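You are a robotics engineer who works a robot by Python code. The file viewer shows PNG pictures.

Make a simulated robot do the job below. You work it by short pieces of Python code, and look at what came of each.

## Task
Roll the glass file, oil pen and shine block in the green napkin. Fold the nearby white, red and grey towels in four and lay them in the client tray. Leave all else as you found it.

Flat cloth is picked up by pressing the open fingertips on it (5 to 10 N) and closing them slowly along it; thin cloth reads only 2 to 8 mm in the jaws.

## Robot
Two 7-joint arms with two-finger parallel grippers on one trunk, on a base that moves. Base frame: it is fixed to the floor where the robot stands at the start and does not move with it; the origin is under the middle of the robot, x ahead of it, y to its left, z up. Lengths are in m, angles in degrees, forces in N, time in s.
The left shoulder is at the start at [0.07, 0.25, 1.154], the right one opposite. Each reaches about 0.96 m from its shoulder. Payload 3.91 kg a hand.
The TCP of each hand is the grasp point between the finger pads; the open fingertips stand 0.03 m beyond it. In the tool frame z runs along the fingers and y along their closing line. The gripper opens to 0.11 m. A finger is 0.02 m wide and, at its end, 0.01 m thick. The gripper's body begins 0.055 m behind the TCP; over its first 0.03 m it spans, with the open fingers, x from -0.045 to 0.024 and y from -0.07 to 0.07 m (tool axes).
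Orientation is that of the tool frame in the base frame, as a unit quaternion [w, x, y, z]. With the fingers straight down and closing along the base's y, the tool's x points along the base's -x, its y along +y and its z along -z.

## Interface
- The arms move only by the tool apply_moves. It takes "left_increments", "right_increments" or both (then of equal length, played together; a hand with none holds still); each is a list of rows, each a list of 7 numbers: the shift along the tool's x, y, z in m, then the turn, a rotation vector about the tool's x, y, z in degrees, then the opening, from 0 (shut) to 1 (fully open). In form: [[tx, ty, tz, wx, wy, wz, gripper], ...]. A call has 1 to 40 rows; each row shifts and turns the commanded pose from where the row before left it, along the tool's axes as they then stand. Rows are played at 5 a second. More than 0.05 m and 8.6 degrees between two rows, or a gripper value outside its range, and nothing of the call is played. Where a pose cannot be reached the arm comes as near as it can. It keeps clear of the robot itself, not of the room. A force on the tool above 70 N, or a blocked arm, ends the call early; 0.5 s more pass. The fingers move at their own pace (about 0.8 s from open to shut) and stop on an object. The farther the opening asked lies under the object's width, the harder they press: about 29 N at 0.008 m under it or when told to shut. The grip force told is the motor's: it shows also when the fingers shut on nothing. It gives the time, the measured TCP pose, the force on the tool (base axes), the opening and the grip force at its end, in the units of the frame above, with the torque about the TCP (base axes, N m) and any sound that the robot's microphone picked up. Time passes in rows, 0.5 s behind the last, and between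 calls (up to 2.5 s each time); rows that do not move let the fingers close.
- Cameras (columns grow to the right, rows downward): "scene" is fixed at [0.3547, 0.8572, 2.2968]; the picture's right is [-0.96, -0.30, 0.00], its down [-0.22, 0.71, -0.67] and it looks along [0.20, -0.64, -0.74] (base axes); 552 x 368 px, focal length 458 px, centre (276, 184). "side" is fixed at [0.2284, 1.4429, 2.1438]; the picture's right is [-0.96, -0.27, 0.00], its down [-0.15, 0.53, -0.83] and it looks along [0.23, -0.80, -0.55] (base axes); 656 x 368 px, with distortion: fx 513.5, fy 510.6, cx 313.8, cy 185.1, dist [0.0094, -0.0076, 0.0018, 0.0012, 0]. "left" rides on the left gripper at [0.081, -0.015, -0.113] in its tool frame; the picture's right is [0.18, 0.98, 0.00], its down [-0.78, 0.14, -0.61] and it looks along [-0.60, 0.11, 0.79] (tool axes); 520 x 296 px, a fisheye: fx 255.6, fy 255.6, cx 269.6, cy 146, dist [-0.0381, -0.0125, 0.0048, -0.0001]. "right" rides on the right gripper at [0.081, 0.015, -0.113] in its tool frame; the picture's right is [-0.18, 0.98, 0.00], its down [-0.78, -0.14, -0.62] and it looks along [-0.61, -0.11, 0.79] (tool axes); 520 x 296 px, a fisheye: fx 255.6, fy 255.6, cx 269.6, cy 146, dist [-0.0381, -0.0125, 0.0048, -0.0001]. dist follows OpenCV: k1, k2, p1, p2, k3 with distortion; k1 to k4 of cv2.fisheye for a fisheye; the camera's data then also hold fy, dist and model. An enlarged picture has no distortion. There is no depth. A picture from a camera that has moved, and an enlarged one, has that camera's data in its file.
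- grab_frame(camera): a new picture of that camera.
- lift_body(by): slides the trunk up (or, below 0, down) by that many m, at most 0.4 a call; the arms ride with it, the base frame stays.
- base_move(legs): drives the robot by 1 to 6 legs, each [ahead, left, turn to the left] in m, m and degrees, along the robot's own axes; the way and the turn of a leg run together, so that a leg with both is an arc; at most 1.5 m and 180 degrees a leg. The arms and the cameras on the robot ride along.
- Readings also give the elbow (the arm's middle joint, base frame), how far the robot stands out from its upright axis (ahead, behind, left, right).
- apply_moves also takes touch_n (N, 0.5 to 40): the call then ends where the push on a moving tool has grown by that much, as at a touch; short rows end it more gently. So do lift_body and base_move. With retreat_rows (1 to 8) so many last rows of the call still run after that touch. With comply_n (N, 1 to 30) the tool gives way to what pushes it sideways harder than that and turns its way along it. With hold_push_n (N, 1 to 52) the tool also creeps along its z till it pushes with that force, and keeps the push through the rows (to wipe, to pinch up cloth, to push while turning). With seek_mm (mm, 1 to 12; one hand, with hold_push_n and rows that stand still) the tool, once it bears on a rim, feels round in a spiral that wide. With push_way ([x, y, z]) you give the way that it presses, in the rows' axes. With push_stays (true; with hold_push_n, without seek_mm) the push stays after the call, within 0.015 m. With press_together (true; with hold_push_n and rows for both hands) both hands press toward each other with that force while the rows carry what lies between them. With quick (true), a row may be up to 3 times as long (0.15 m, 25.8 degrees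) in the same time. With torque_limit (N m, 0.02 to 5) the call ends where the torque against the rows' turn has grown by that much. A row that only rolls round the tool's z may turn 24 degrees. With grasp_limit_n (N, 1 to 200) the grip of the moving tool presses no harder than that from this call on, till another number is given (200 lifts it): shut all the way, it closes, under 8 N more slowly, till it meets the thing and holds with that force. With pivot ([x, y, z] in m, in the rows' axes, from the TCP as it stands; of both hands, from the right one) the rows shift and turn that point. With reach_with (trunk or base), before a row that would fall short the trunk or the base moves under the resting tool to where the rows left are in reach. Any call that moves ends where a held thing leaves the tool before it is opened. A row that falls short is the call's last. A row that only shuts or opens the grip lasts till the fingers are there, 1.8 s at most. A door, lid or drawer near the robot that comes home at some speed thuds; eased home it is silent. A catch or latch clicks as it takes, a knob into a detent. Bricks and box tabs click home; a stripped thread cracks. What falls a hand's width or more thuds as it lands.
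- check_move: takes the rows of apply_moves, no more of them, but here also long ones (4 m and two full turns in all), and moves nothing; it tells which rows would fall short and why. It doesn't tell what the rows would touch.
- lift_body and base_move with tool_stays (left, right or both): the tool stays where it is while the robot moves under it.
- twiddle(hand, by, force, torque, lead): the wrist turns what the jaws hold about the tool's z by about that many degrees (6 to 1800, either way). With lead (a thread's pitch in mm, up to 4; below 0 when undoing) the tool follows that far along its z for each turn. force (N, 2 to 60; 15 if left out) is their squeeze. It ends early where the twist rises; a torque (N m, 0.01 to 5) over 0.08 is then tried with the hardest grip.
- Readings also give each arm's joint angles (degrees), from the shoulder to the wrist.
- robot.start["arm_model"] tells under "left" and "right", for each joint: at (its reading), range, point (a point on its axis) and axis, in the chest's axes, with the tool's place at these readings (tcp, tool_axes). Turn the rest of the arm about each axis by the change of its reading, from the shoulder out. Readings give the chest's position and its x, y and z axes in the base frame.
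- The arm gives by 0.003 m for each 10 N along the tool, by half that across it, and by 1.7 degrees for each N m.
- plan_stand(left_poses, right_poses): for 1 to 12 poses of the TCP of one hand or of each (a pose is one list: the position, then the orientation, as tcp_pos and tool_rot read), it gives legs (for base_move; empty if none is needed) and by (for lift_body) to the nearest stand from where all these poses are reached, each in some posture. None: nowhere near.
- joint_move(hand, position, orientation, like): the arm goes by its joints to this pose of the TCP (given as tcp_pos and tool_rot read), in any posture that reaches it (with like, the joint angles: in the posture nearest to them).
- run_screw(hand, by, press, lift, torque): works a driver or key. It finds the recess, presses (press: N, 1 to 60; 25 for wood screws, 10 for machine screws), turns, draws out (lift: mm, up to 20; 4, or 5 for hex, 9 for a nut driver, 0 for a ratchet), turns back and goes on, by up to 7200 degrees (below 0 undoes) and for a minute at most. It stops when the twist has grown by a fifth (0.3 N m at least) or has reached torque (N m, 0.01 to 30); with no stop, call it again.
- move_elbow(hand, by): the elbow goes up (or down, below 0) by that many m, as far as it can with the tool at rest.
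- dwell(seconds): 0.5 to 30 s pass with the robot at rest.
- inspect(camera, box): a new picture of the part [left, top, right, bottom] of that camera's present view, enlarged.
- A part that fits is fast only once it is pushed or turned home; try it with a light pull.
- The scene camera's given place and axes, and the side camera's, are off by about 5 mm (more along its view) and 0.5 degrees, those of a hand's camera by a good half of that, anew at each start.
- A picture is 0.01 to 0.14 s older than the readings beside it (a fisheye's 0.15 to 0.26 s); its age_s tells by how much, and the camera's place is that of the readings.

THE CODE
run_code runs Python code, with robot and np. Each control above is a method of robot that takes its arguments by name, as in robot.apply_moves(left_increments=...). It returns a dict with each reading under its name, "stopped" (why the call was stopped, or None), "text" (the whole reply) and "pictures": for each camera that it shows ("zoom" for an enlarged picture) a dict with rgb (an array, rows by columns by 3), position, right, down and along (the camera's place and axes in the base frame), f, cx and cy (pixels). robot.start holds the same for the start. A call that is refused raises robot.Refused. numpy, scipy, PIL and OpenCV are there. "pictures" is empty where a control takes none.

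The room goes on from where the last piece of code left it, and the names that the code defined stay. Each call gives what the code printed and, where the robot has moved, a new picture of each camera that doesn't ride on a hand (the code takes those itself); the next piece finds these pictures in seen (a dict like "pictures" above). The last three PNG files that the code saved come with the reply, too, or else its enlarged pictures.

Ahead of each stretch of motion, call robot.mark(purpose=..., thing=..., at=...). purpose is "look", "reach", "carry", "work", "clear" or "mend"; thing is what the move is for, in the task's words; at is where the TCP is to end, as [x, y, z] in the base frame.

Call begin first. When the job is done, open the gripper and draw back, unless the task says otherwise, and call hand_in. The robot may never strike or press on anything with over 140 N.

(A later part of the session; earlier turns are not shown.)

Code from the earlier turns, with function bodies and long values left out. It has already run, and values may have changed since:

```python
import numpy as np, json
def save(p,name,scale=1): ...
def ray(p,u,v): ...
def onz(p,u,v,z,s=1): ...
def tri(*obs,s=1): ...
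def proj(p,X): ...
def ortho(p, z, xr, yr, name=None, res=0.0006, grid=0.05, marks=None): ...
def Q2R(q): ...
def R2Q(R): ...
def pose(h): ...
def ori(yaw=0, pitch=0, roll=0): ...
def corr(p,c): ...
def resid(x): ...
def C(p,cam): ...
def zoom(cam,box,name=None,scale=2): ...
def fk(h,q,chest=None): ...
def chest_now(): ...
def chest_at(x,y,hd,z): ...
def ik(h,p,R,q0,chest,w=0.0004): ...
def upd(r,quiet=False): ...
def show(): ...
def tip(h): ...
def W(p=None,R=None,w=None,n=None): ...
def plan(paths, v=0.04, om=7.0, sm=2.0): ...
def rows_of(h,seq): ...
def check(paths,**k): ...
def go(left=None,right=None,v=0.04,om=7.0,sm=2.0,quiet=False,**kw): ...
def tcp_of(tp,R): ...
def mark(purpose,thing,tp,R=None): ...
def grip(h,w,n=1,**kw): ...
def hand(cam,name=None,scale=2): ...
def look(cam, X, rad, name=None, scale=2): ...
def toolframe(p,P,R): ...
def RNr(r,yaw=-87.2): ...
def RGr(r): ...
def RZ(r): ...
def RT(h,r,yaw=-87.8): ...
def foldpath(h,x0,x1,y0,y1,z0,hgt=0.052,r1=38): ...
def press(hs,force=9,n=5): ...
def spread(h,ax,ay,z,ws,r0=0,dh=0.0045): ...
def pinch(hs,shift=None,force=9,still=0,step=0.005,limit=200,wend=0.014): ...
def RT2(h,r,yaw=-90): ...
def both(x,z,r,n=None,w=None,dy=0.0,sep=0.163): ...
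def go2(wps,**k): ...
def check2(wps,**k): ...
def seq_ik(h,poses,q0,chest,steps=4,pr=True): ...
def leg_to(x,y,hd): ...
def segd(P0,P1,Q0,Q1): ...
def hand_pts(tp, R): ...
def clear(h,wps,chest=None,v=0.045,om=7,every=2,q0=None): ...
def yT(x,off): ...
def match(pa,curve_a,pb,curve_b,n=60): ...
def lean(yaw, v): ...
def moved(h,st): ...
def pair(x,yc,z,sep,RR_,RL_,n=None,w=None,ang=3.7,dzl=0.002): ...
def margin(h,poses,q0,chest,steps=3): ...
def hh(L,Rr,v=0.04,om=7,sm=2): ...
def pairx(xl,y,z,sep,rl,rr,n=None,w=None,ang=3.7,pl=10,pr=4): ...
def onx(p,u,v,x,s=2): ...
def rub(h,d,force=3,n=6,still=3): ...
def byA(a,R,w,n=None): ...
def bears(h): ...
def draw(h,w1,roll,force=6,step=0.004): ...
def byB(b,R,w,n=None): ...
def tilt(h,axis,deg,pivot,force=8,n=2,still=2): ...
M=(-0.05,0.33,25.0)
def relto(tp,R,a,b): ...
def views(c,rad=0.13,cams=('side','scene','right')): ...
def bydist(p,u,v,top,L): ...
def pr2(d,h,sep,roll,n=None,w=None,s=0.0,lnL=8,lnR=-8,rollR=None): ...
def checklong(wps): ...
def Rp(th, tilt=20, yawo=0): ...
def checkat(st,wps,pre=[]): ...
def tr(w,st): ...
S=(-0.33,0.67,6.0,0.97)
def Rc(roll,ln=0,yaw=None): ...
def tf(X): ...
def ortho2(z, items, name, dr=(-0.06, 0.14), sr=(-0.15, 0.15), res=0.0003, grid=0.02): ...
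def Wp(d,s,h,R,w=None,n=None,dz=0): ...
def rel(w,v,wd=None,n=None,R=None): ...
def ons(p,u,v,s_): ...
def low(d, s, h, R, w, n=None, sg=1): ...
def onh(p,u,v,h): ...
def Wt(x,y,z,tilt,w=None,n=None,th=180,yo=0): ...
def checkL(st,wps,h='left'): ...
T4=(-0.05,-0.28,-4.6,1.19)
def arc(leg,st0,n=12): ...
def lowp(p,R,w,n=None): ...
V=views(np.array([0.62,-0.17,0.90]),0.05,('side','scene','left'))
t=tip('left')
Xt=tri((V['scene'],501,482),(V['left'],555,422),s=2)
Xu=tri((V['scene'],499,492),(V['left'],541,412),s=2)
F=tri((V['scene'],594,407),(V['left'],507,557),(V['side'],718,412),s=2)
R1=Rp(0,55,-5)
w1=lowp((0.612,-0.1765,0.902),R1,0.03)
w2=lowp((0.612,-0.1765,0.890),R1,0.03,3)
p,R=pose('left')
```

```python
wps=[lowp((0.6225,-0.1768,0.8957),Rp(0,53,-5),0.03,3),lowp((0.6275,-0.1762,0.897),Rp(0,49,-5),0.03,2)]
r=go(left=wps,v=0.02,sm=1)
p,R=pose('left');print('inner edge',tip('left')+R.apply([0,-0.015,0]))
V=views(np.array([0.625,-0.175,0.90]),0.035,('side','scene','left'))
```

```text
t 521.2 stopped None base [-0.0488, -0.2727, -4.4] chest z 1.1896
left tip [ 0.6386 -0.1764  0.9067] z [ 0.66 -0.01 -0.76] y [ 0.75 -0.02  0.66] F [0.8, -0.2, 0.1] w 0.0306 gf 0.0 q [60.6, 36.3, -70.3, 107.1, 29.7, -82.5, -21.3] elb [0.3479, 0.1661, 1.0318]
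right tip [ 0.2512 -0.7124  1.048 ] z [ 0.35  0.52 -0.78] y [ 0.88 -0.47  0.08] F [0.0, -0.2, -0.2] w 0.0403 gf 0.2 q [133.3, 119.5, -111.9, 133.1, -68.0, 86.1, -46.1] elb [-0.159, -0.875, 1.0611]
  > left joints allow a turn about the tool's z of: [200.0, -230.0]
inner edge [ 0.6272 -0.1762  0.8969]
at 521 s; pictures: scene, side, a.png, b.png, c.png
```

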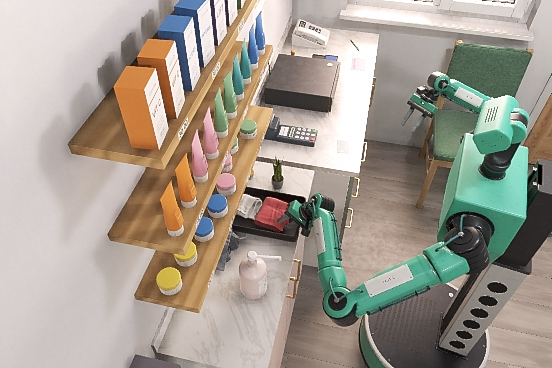

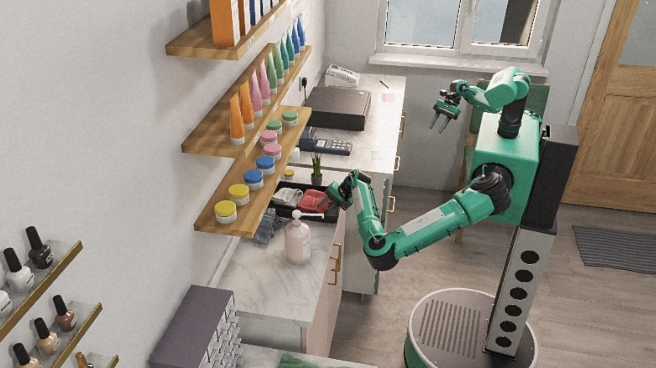

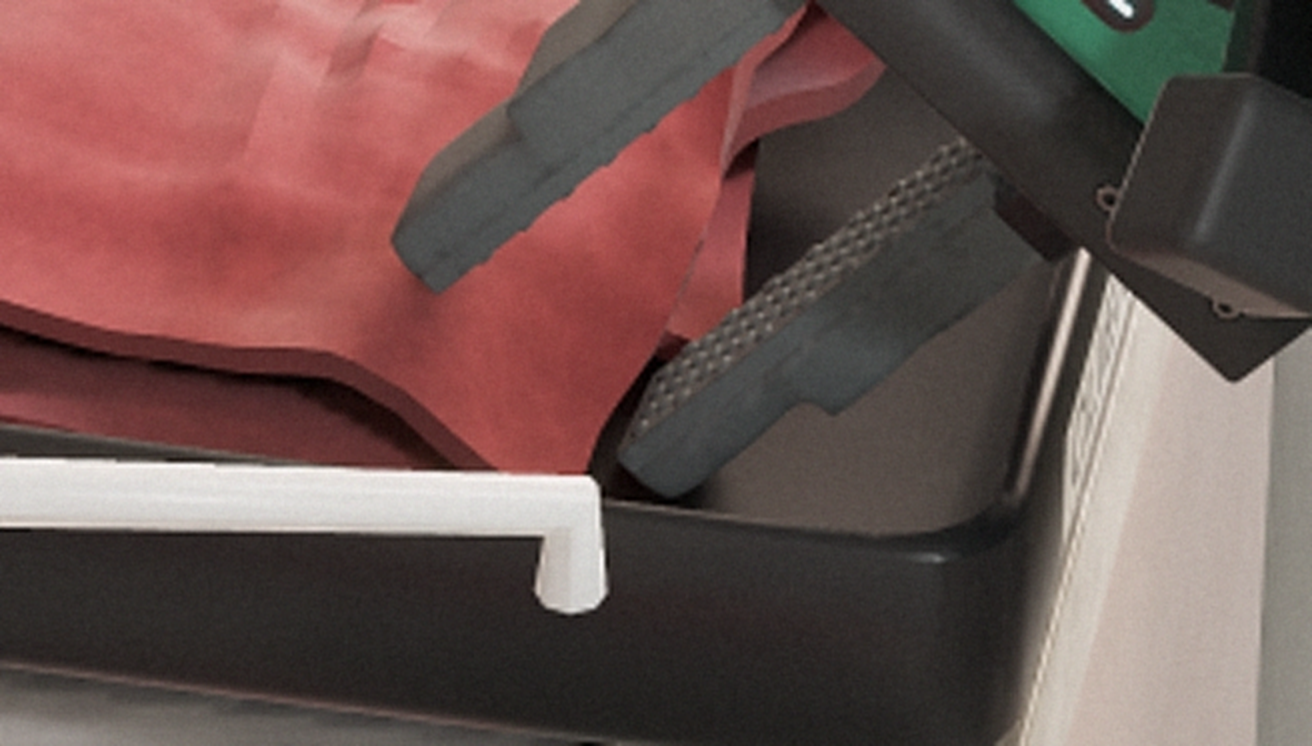

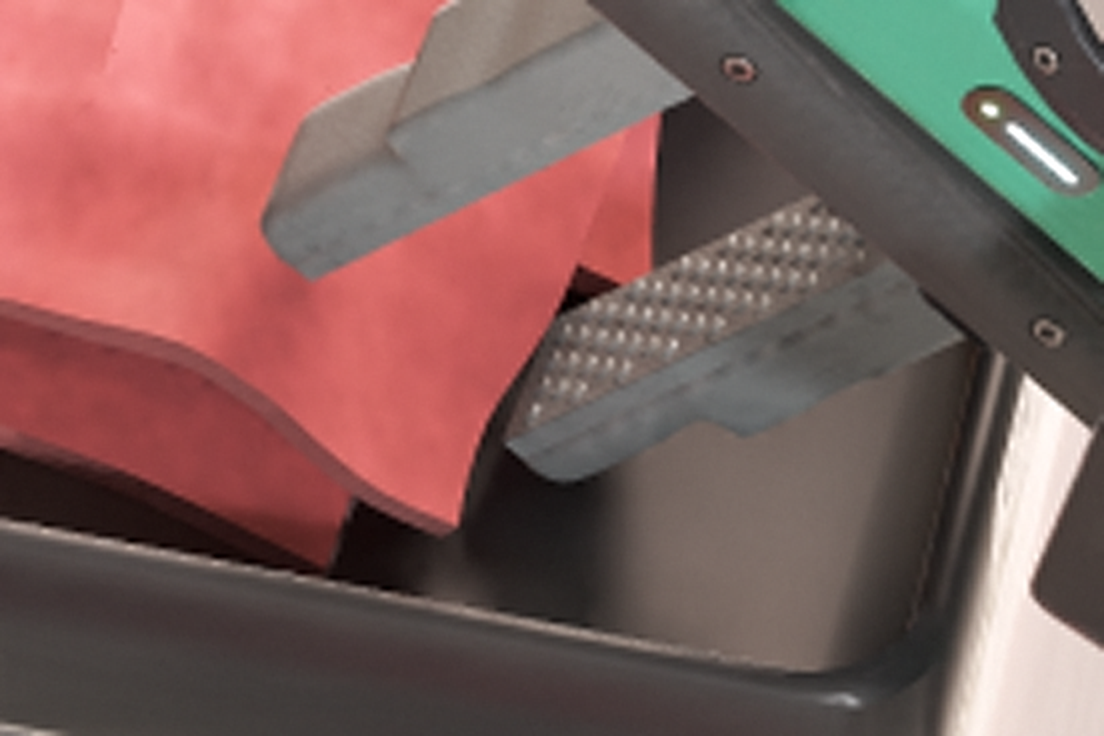

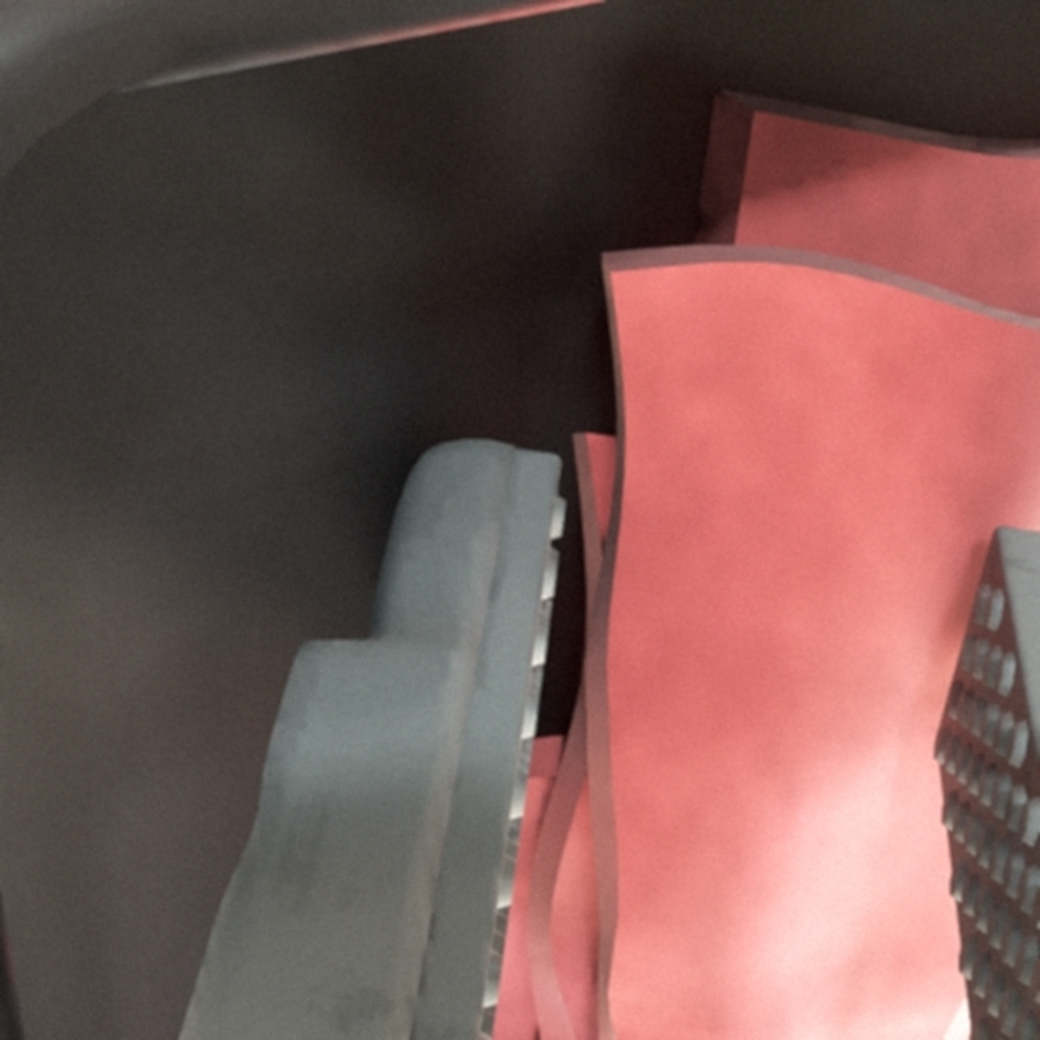

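```python
Vp=V
V=views(np.array([0.625,-0.215,0.905]),0.045,('side','scene','left'))
```

```text
at 521 s; pictures: a.png, b.png, c.png
```

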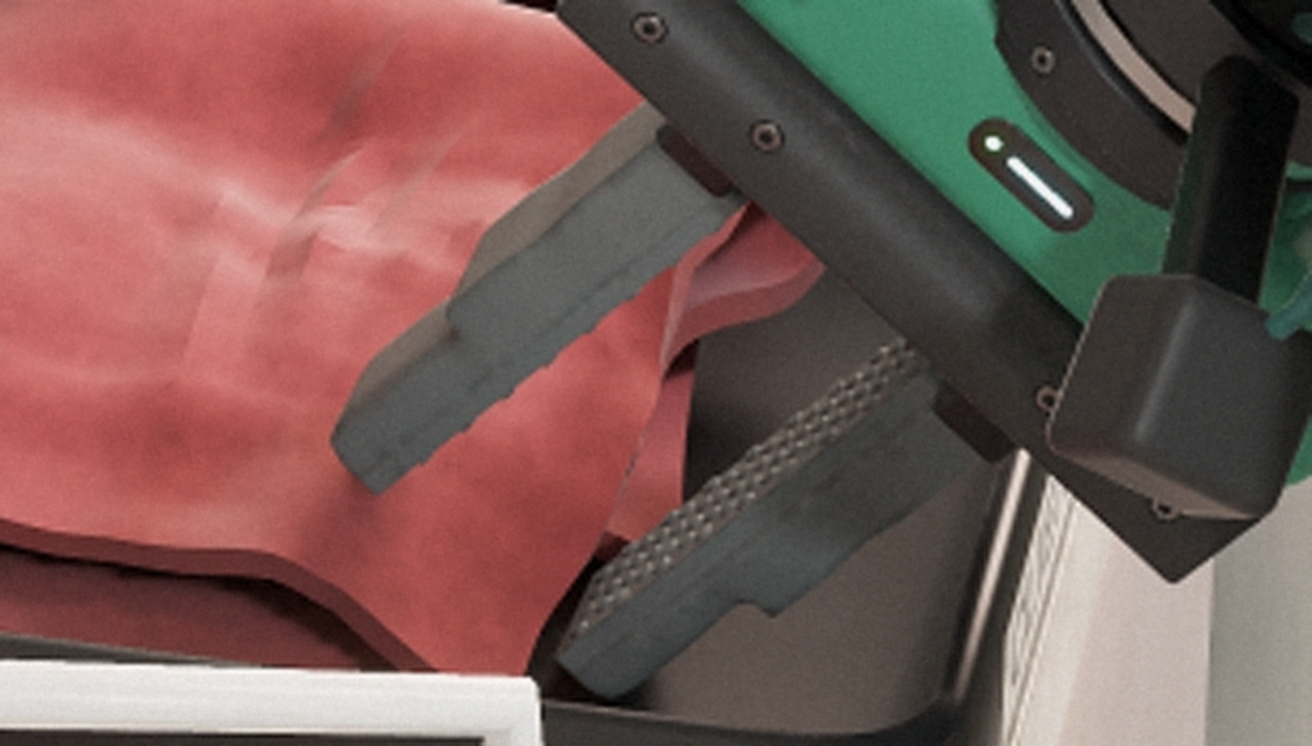

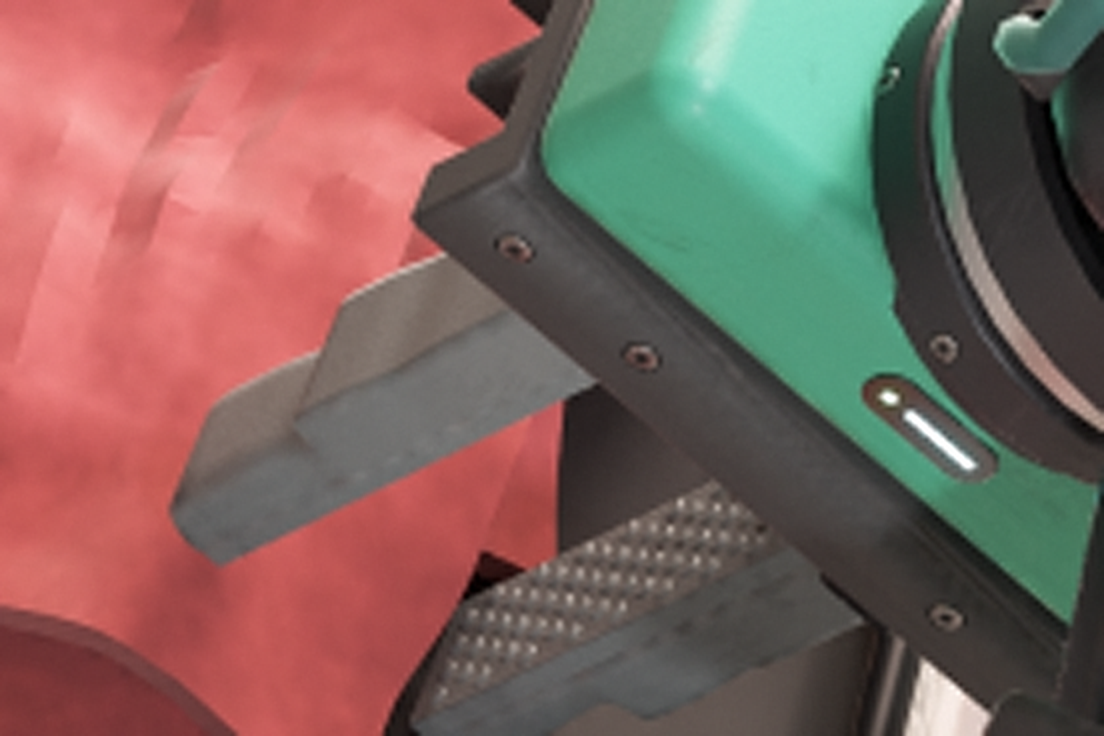

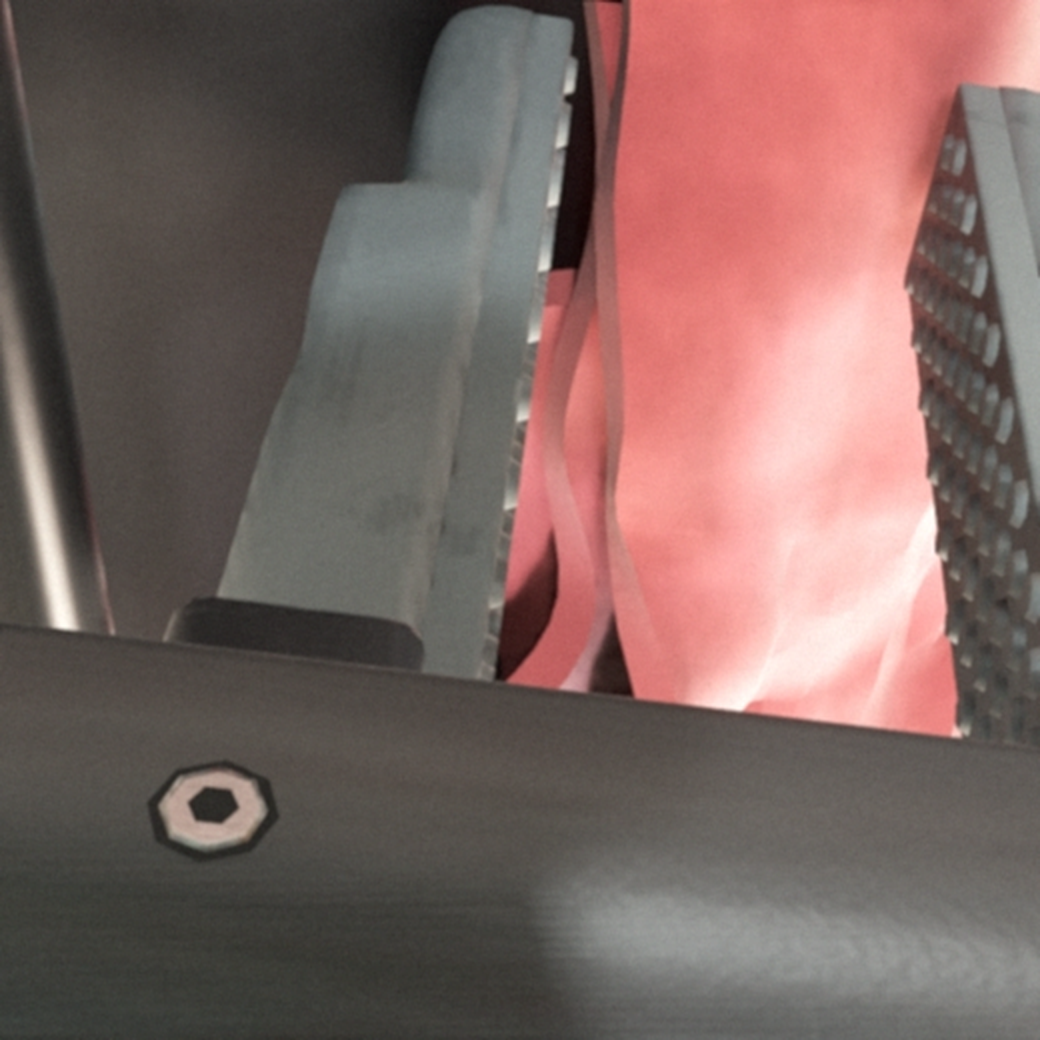

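```python
print('L2');match(V['side'],[(615,510),(635,470),(655,415),(668,370),(690,340),(750,318),(800,292)],V['left'],[(592,230),(572,290),(552,370),(546,450),(553,530),(556,600),(535,645),(505,682)]);
print('L1');match(V['scene'],[(440,630),(478,560),(500,500),(525,430)],V['left'],[(625,0),(615,130),(612,220),(622,330),(622,430),(616,500)]);
print([onx(V['left'],u,v,0.624).round(4) for u,v in [(592,230),(572,290),(552,370),(546,450),(553,530),(556,600),(535,645),(505,682)]])
```

```text
L2
(615, 510) [572. 291.] (array([ 0.6292, -0.1948,  0.8996]), [0.0, 0.0])
(635, 470) [551. 377.] (array([ 0.6292, -0.2054,  0.8986]), [0.0001, 0.0001])
(655, 415) [548. 473.] (array([ 0.6293, -0.2164,  0.8998]), [0.0001, 0.0001])
(668, 370) [554. 545.] (array([ 0.6296, -0.2245,  0.9016]), [0.0001, 0.0001])
(690, 340) [556. 593.] (array([ 0.6272, -0.2265,  0.9056]), [0.0001, 0.0001])
(750, 318) [525. 657.] (array([ 0.6186, -0.2248,  0.9122]), [0.0001, 0.0001])
(800, 292) [505. 682.] (array([ 0.6108, -0.2187,  0.9201]), [0.0018, 0.0018])
L1
(440, 630) [615. 136.] (array([ 0.6295, -0.1775,  0.9022]), [0.0002, 0.0002])
(478, 560) [615. 254.] (array([ 0.6271, -0.1857,  0.9069]), [0.0001, 0.0001])
(500, 500) [622. 347.] (array([ 0.6265, -0.193 ,  0.9101]), [0.0, 0.0])
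(525, 430) [620. 449.] (array([ 0.6261, -0.2026,  0.9123]), [0.0, 0.0])
[array([ 0.624 , -0.1821,  0.9071]), array([ 0.624 , -0.189 ,  0.9056]), array([ 0.624 , -0.1985,  0.9044]), array([ 0.624 , -0.2072,  0.905 ]), array([ 0.624 , -0.2151,  0.9074]), array([ 0.624 , -0.2227,  0.9092]), array([ 0.624 , -0.2305,  0.9072]), array([ 0.624 , -0.2392,  0.9035])]
at 521 s; pictures: none, as the robot has not moved
```

```python
wps=[lowp((0.615,-0.178,0.908),Rp(0,51,-5),0.034),lowp((0.598,-0.195,0.932),Rp(0,47,-5),0.04),lowp((0.594,-0.245,0.932),Rp(0,42,-5),0.04)]
check({'left':wps});clear('left',wps)
mark('reach','red towel',wps[-1]['p'],wps[-1]['R'])
r=go(left=wps,v=0.025,sm=1.5)
V=views(np.array([0.615,-0.245,0.92]),0.05,('side','scene','left'))
```

```text
5 rows: every row is in reach
end q [ 63.  29. -73. 111.  21. -91. -15.] joint margin 24.0
   nozzle (np.float64(0.109), 'fore', 0, array([0.349, 0.163, 1.035]))
   lotion (np.float64(0.145), 'hand', 0, array([0.349, 0.163, 1.035]))
   shelf (np.float64(0.192), 'hand', 0, array([0.349, 0.163, 1.035]))
   plant (np.float64(0.142), 'hand', 4, array([0.373, 0.116, 1.03 ]))
   roll (np.float64(0.33), 'upper', 0, array([0.349, 0.163, 1.035]))
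   counter (np.float64(0.052), 'hand', 0, array([0.349, 0.163, 1.035]))
   chest (np.float64(0.41), 'upper', 0, array([0.349, 0.163, 1.035]))
   rim (np.float64(0.025), 'hand', 0, array([0.349, 0.163, 1.035]))
t 523.0 stopped None base [-0.0488, -0.2727, -4.4] chest z 1.1896
left tip [ 0.608  -0.2457  0.9472] z [ 0.74 -0.01 -0.67] y [ 0.67 -0.01  0.74] F [1.0, -0.2, 0.0] w 0.0396 gf 0.1 q [62.3, 28.6, -72.2, 111.8, 21.4, -91.1, -14.8] elb [0.3719, 0.1168, 1.0281]
right tip [ 0.2513 -0.7124  1.0481] z [ 0.35  0.51 -0.78] y [ 0.88 -0.47  0.08] F [0.3, -0.3, -0.2] w 0.0403 gf 0.1 q [133.3, 119.4, -111.8, 133.1, -68.0, 86.1, -46.0] elb [-0.159, -0.875, 1.0611]
  > left joints allow a turn about the tool's z of: [210.0, -190.0]
at 523 s; pictures: scene, side, a.png, b.png, c.png
```

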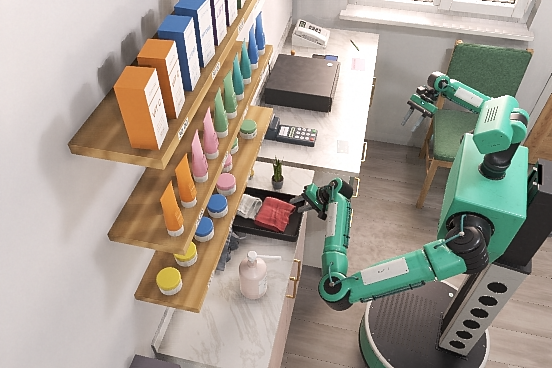

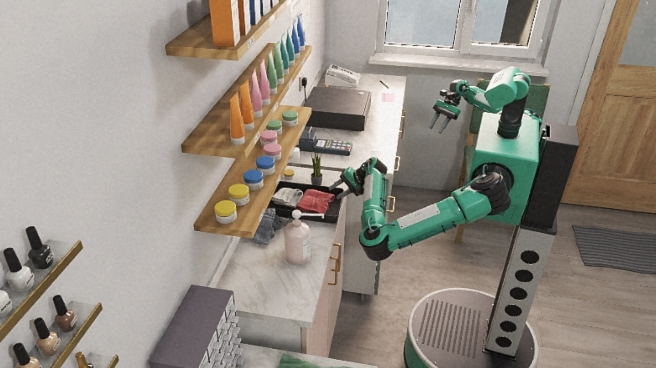

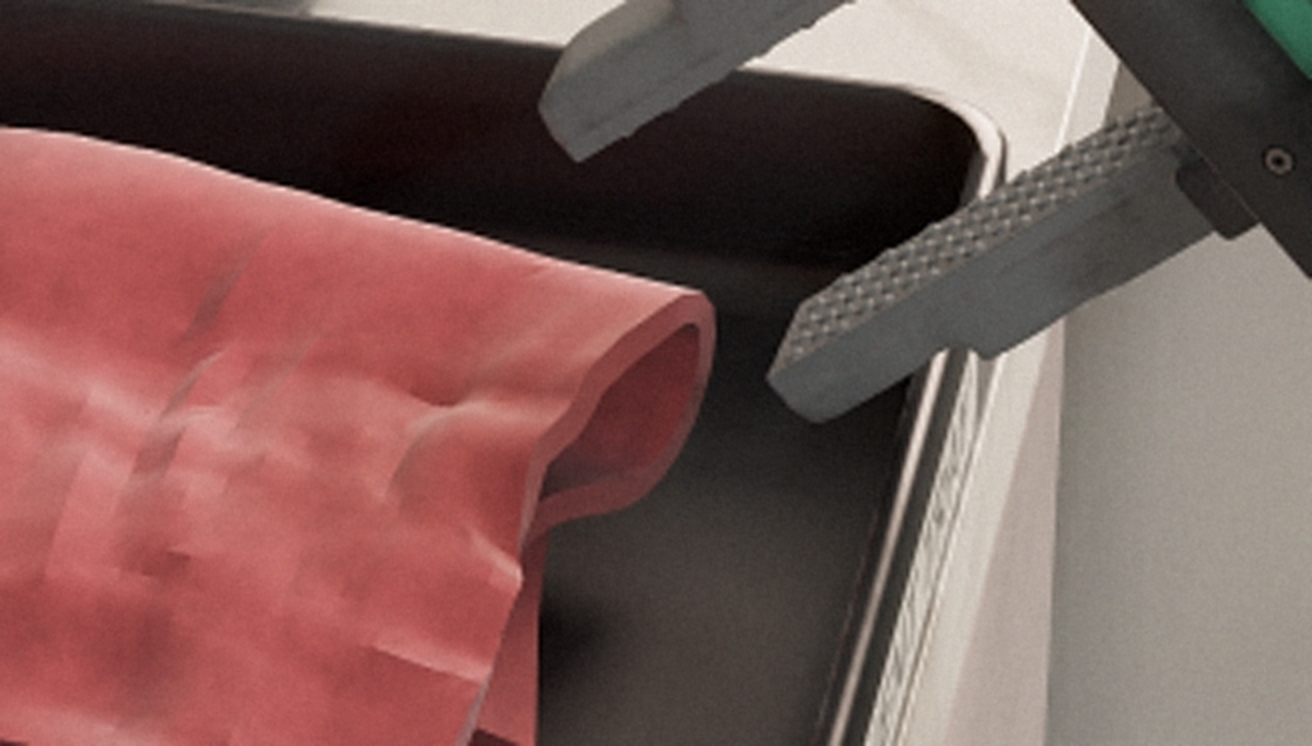

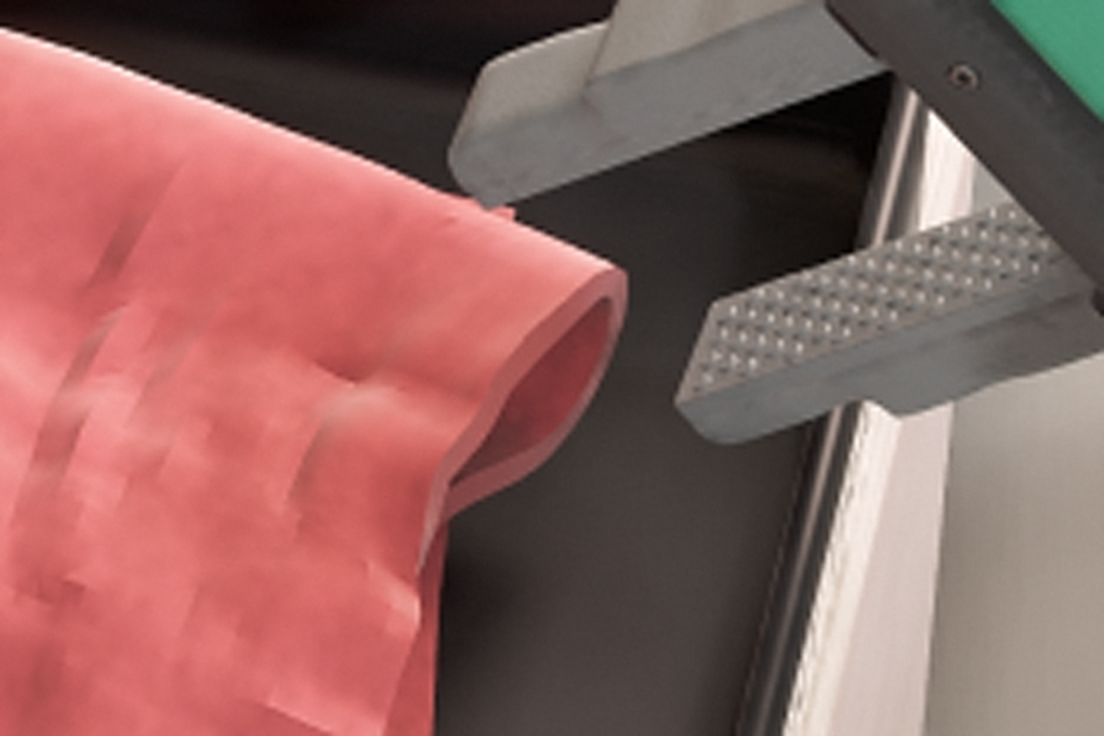

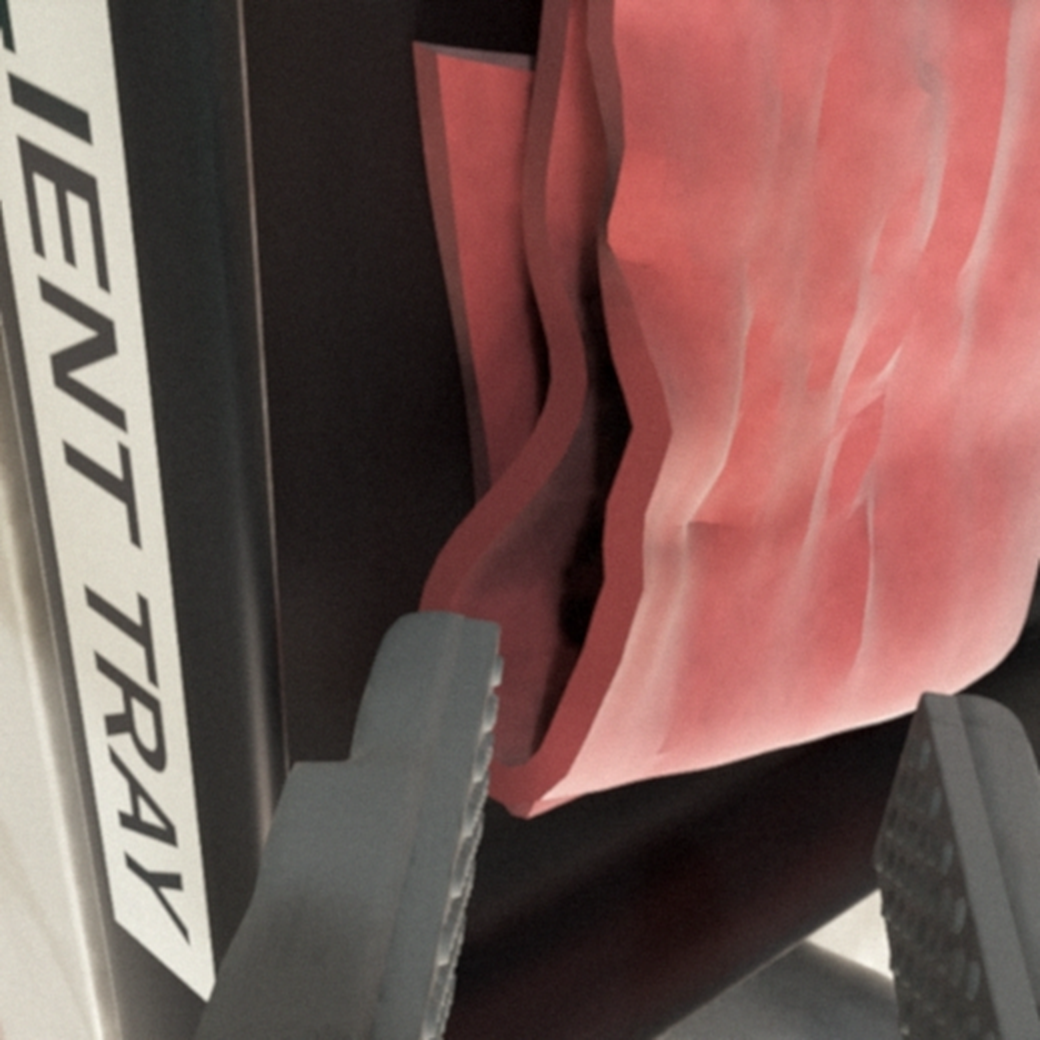

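```python
p,R=pose('left');t=tip('left')
F=tri((V['scene'],675,402),(V['left'],500,623),(V['side'],767,377),s=2);print('finger corner',F,'told',t+R.apply([0.01,-0.0198,0]))
print('upper rim (outer)');match(V['scene'],[(420,590),(438,465),(485,400),(520,340),(565,295),(605,265)],V['left'],[(612,245),(640,320),(668,430),(645,545),(635,640),(600,720),(567,780),(530,812)]);
print('upper rim (inner)');match(V['scene'],[(447,490),(495,420),(540,350),(600,297)],V['left'],[(600,245),(612,360),(632,430),(605,540),(600,600),(565,700),(535,760)]);
print('lower rim (outer)');match(V['scene'],[(447,520),(500,490),(550,455)],V['left'],[(525,200),(545,330),(548,400),(520,455),(470,510),(435,560),(420,610)]);
```

```text
finger corner (array([ 0.5985, -0.2402,  0.9289]), [0.0004, 0.0005, 0.0002]) told [ 0.5949 -0.2355  0.9325]
upper rim (outer)
(420, 590) [612. 245.] (array([ 0.6261, -0.2123,  0.9118]), [0.0007, 0.0007])
(438, 465) [661. 403.] (array([ 0.6277, -0.2263,  0.9208]), [0.0001, 0.0001])
(485, 400) [653. 504.] (array([ 0.6238, -0.2352,  0.9254]), [0.0001, 0.0001])
(520, 340) [639. 607.] (array([ 0.6217, -0.2458,  0.9272]), [0.0002, 0.0002])
(565, 295) [615. 685.] (array([ 0.6176, -0.2535,  0.9292]), [0.0, 0.0])
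(605, 265) [588. 741.] (array([ 0.6136, -0.2592,  0.9301]), [0.0002, 0.0002])
upper rim (inner)
(447, 490) [620. 388.] (array([ 0.6263, -0.2263,  0.9159]), [0.0002, 0.0002])
(495, 420) [616. 494.] (array([ 0.6223, -0.2354,  0.9213]), [0.0001, 0.0001])
(540, 350) [597. 609.] (array([ 0.6193, -0.2474,  0.9235]), [0.0001, 0.0001])
(600, 297) [559. 711.] (array([ 0.6137, -0.2578,  0.9251]), [0.0, 0.0])
lower rim (outer)
(447, 520) [547. 382.] (array([ 0.6271, -0.23  ,  0.9045]), [0.0, 0.0])
(500, 490) [529. 438.] (array([ 0.6207, -0.2337,  0.9089]), [0.0, 0.0])
(550, 455) [453. 534.] (array([ 0.6171, -0.2471,  0.9021]), [0.0, 0.0])
at 523 s; pictures: none, as the robot has not moved
```

```python
Ra=Rp(0,35,-8);q=(0.628,-0.2435,0.9145)
wps=[lowp((0.608,-0.2435,0.922),Rp(0,38,-7),0.036),lowp(q,Ra,0.032,3),lowp(q,Ra,0.032,1),lowp((0.628,-0.2435,0.917),Ra,0.004,4),W(w=0,n=1),W(n=2)]
mark('reach','red towel',wps[3]['p'],Ra)
r=go(left=wps,v=0.025,sm=1,grasp_limit_n=200)
V=views(np.array([0.62,-0.245,0.92]),0.05,('side','scene','left'))
print(M,S,T4)
```

```text
t 530.7 stopped None base [-0.0488, -0.2727, -4.4] chest z 1.1895
left tip [ 0.629  -0.2427  0.9187] z [ 0.82 -0.06 -0.57] y [ 0.57 -0.04  0.82] F [1.0, -0.5, 0.1] w 0.0 gf 10.0 q [59.8, 30.6, -76.3, 109.6, 11.1, -81.5, -13.2] elb [0.3601, 0.1301, 1.0148]
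right tip [ 0.2512 -0.7124  1.0481] z [ 0.35  0.52 -0.78] y [ 0.88 -0.47  0.08] F [0.3, -0.3, -0.2] w 0.0403 gf 0.2 q [133.3, 119.4, -111.8, 133.1, -67.9, 86.1, -46.0] elb [-0.159, -0.875, 1.0611]
  > left joints allow a turn about the tool's z of: [220.0, -190.0]
(-0.05, 0.33, 25.0) (-0.33, 0.67, 6.0, 0.97) (-0.05, -0.28, -4.6, 1.19)
at 531 s; pictures: scene, side, a.png, b.png, c.png
```

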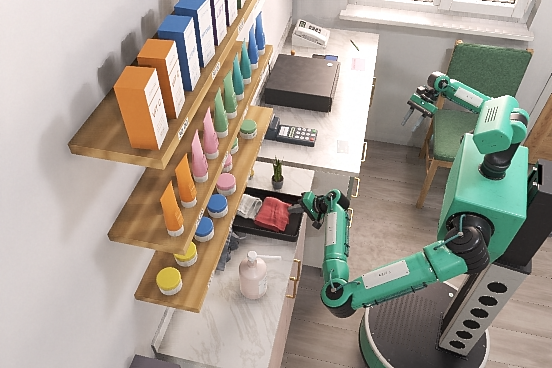

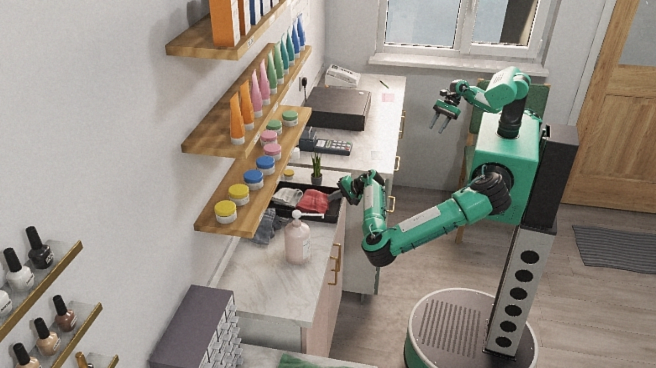

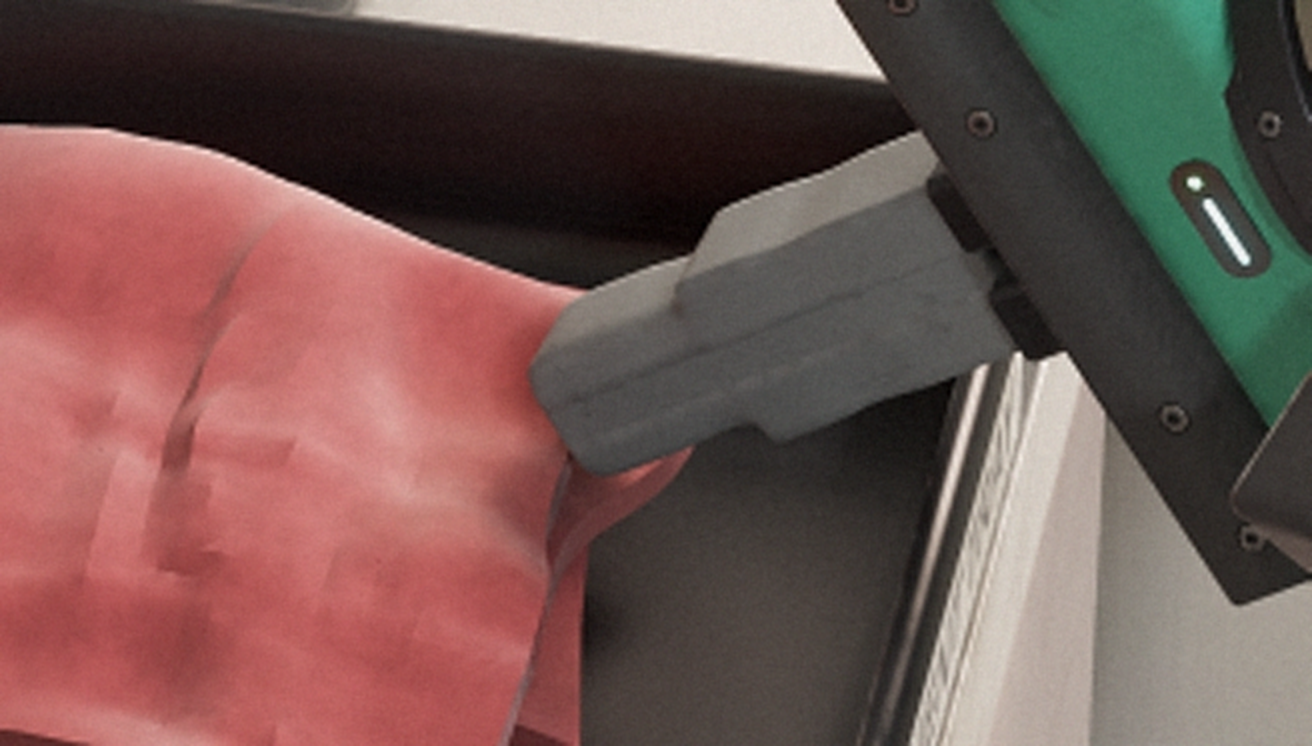

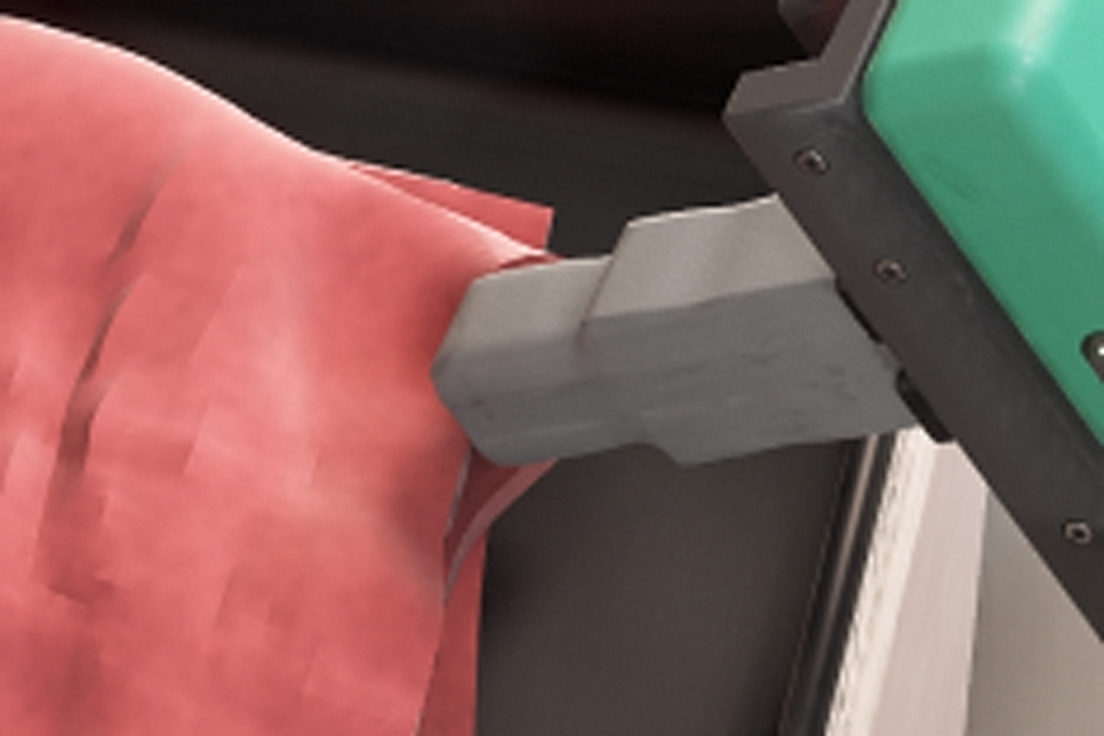

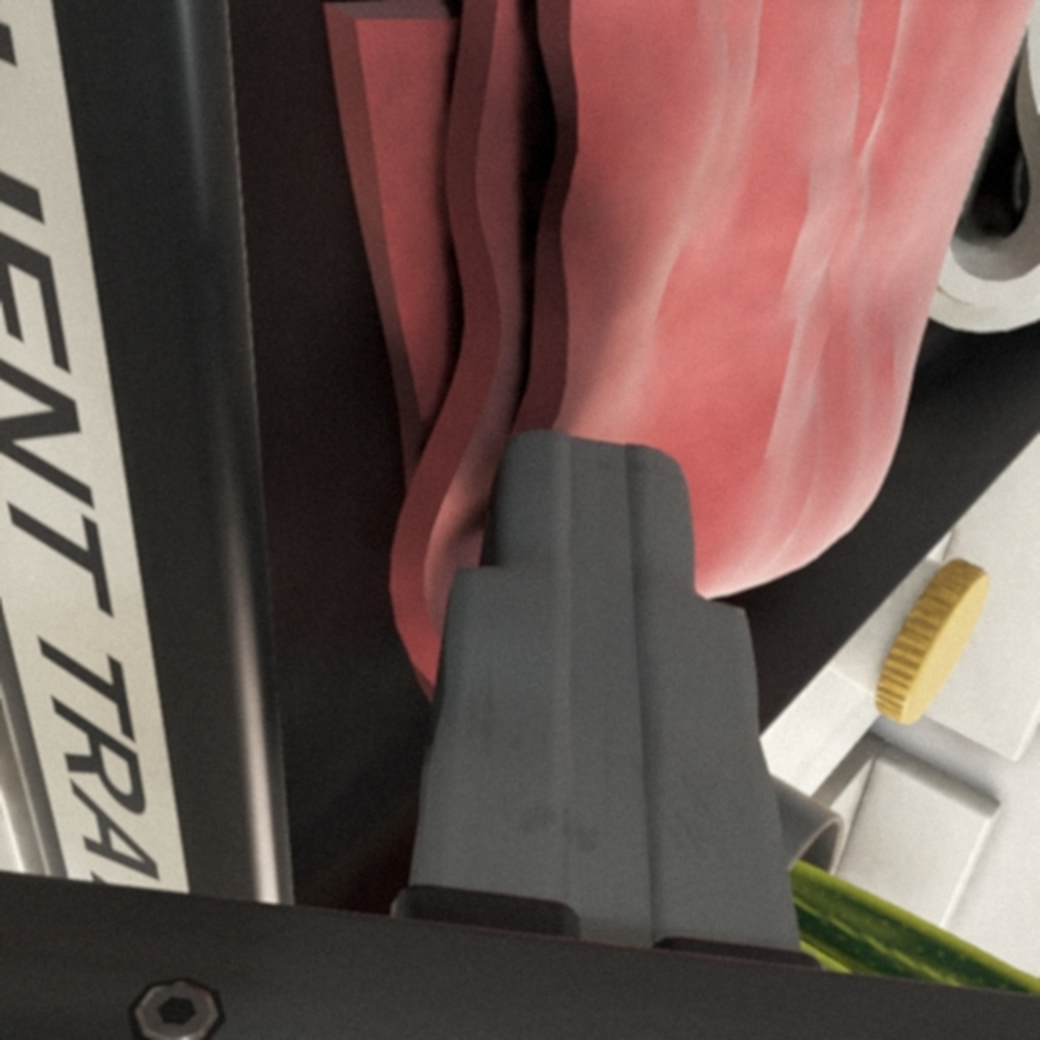

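```python
wps=[W((0.614,-0.243,0.935),Rp(5,39,-8),0.012),W((0.618,-0.247,0.965),Rp(45,50,-8),0.04),W((0.628,-0.252,0.95),Rp(90,56,-10),0.056)]
check({'left':wps},om=8);clear('left',wps)
mark('mend','red towel',wps[-1]['p'],wps[-1]['R'])
r=go(left=wps,v=0.03,om=8,sm=1.5)
V=views(np.array([0.64,-0.25,0.92]),0.06,('side','scene','left'))
```

```text
14 rows: every row is in reach
end q [  84.   30.  -91.  102.   51.  -77. -104.] joint margin 31.0
   nozzle (np.float64(0.097), 'fore', 15, array([0.406, 0.117, 1.155]))
   lotion (np.float64(0.182), 'fore', 4, array([0.382, 0.131, 1.07 ]))
   shelf (np.float64(0.107), 'hand', 15, array([0.406, 0.117, 1.155]))
   plant (np.float64(0.119), 'hand', 15, array([0.406, 0.117, 1.155]))
   roll (np.float64(0.345), 'upper', 0, array([0.362, 0.129, 1.021]))
   counter (np.float64(0.048), 'hand', 0, array([0.362, 0.129, 1.021]))
   chest (np.float64(0.41), 'upper', 6, array([0.391, 0.127, 1.095]))
   rim (np.float64(0.017), 'hand', 0, array([0.362, 0.129, 1.021]))
t 533.8 stopped None base [-0.0488, -0.2727, -4.4] chest z 1.1895
left tip [ 0.6281 -0.2521  0.949 ] z [ 0.55 -0.06 -0.83] y [-0.11 -0.99 -0.  ] F [0.9, -0.1, -0.3] w 0.056 gf 0.1 q [83.9, 29.7, -90.6, 102.6, 51.3, -77.7, -104.2] elb [0.4061, 0.1199, 1.1519]
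right tip [ 0.2512 -0.7124  1.048 ] z [ 0.35  0.52 -0.78] y [ 0.88 -0.47  0.08] F [0.4, -0.5, -0.3] w 0.0403 gf 0.1 q [133.3, 119.5, -111.8, 133.1, -67.9, 86.1, -46.0] elb [-0.1589, -0.875, 1.06]
  > left joints allow a turn about the tool's z of: [90.0, -330.0]
at 534 s; pictures: scene, side, a.png, b.png, c.png
```

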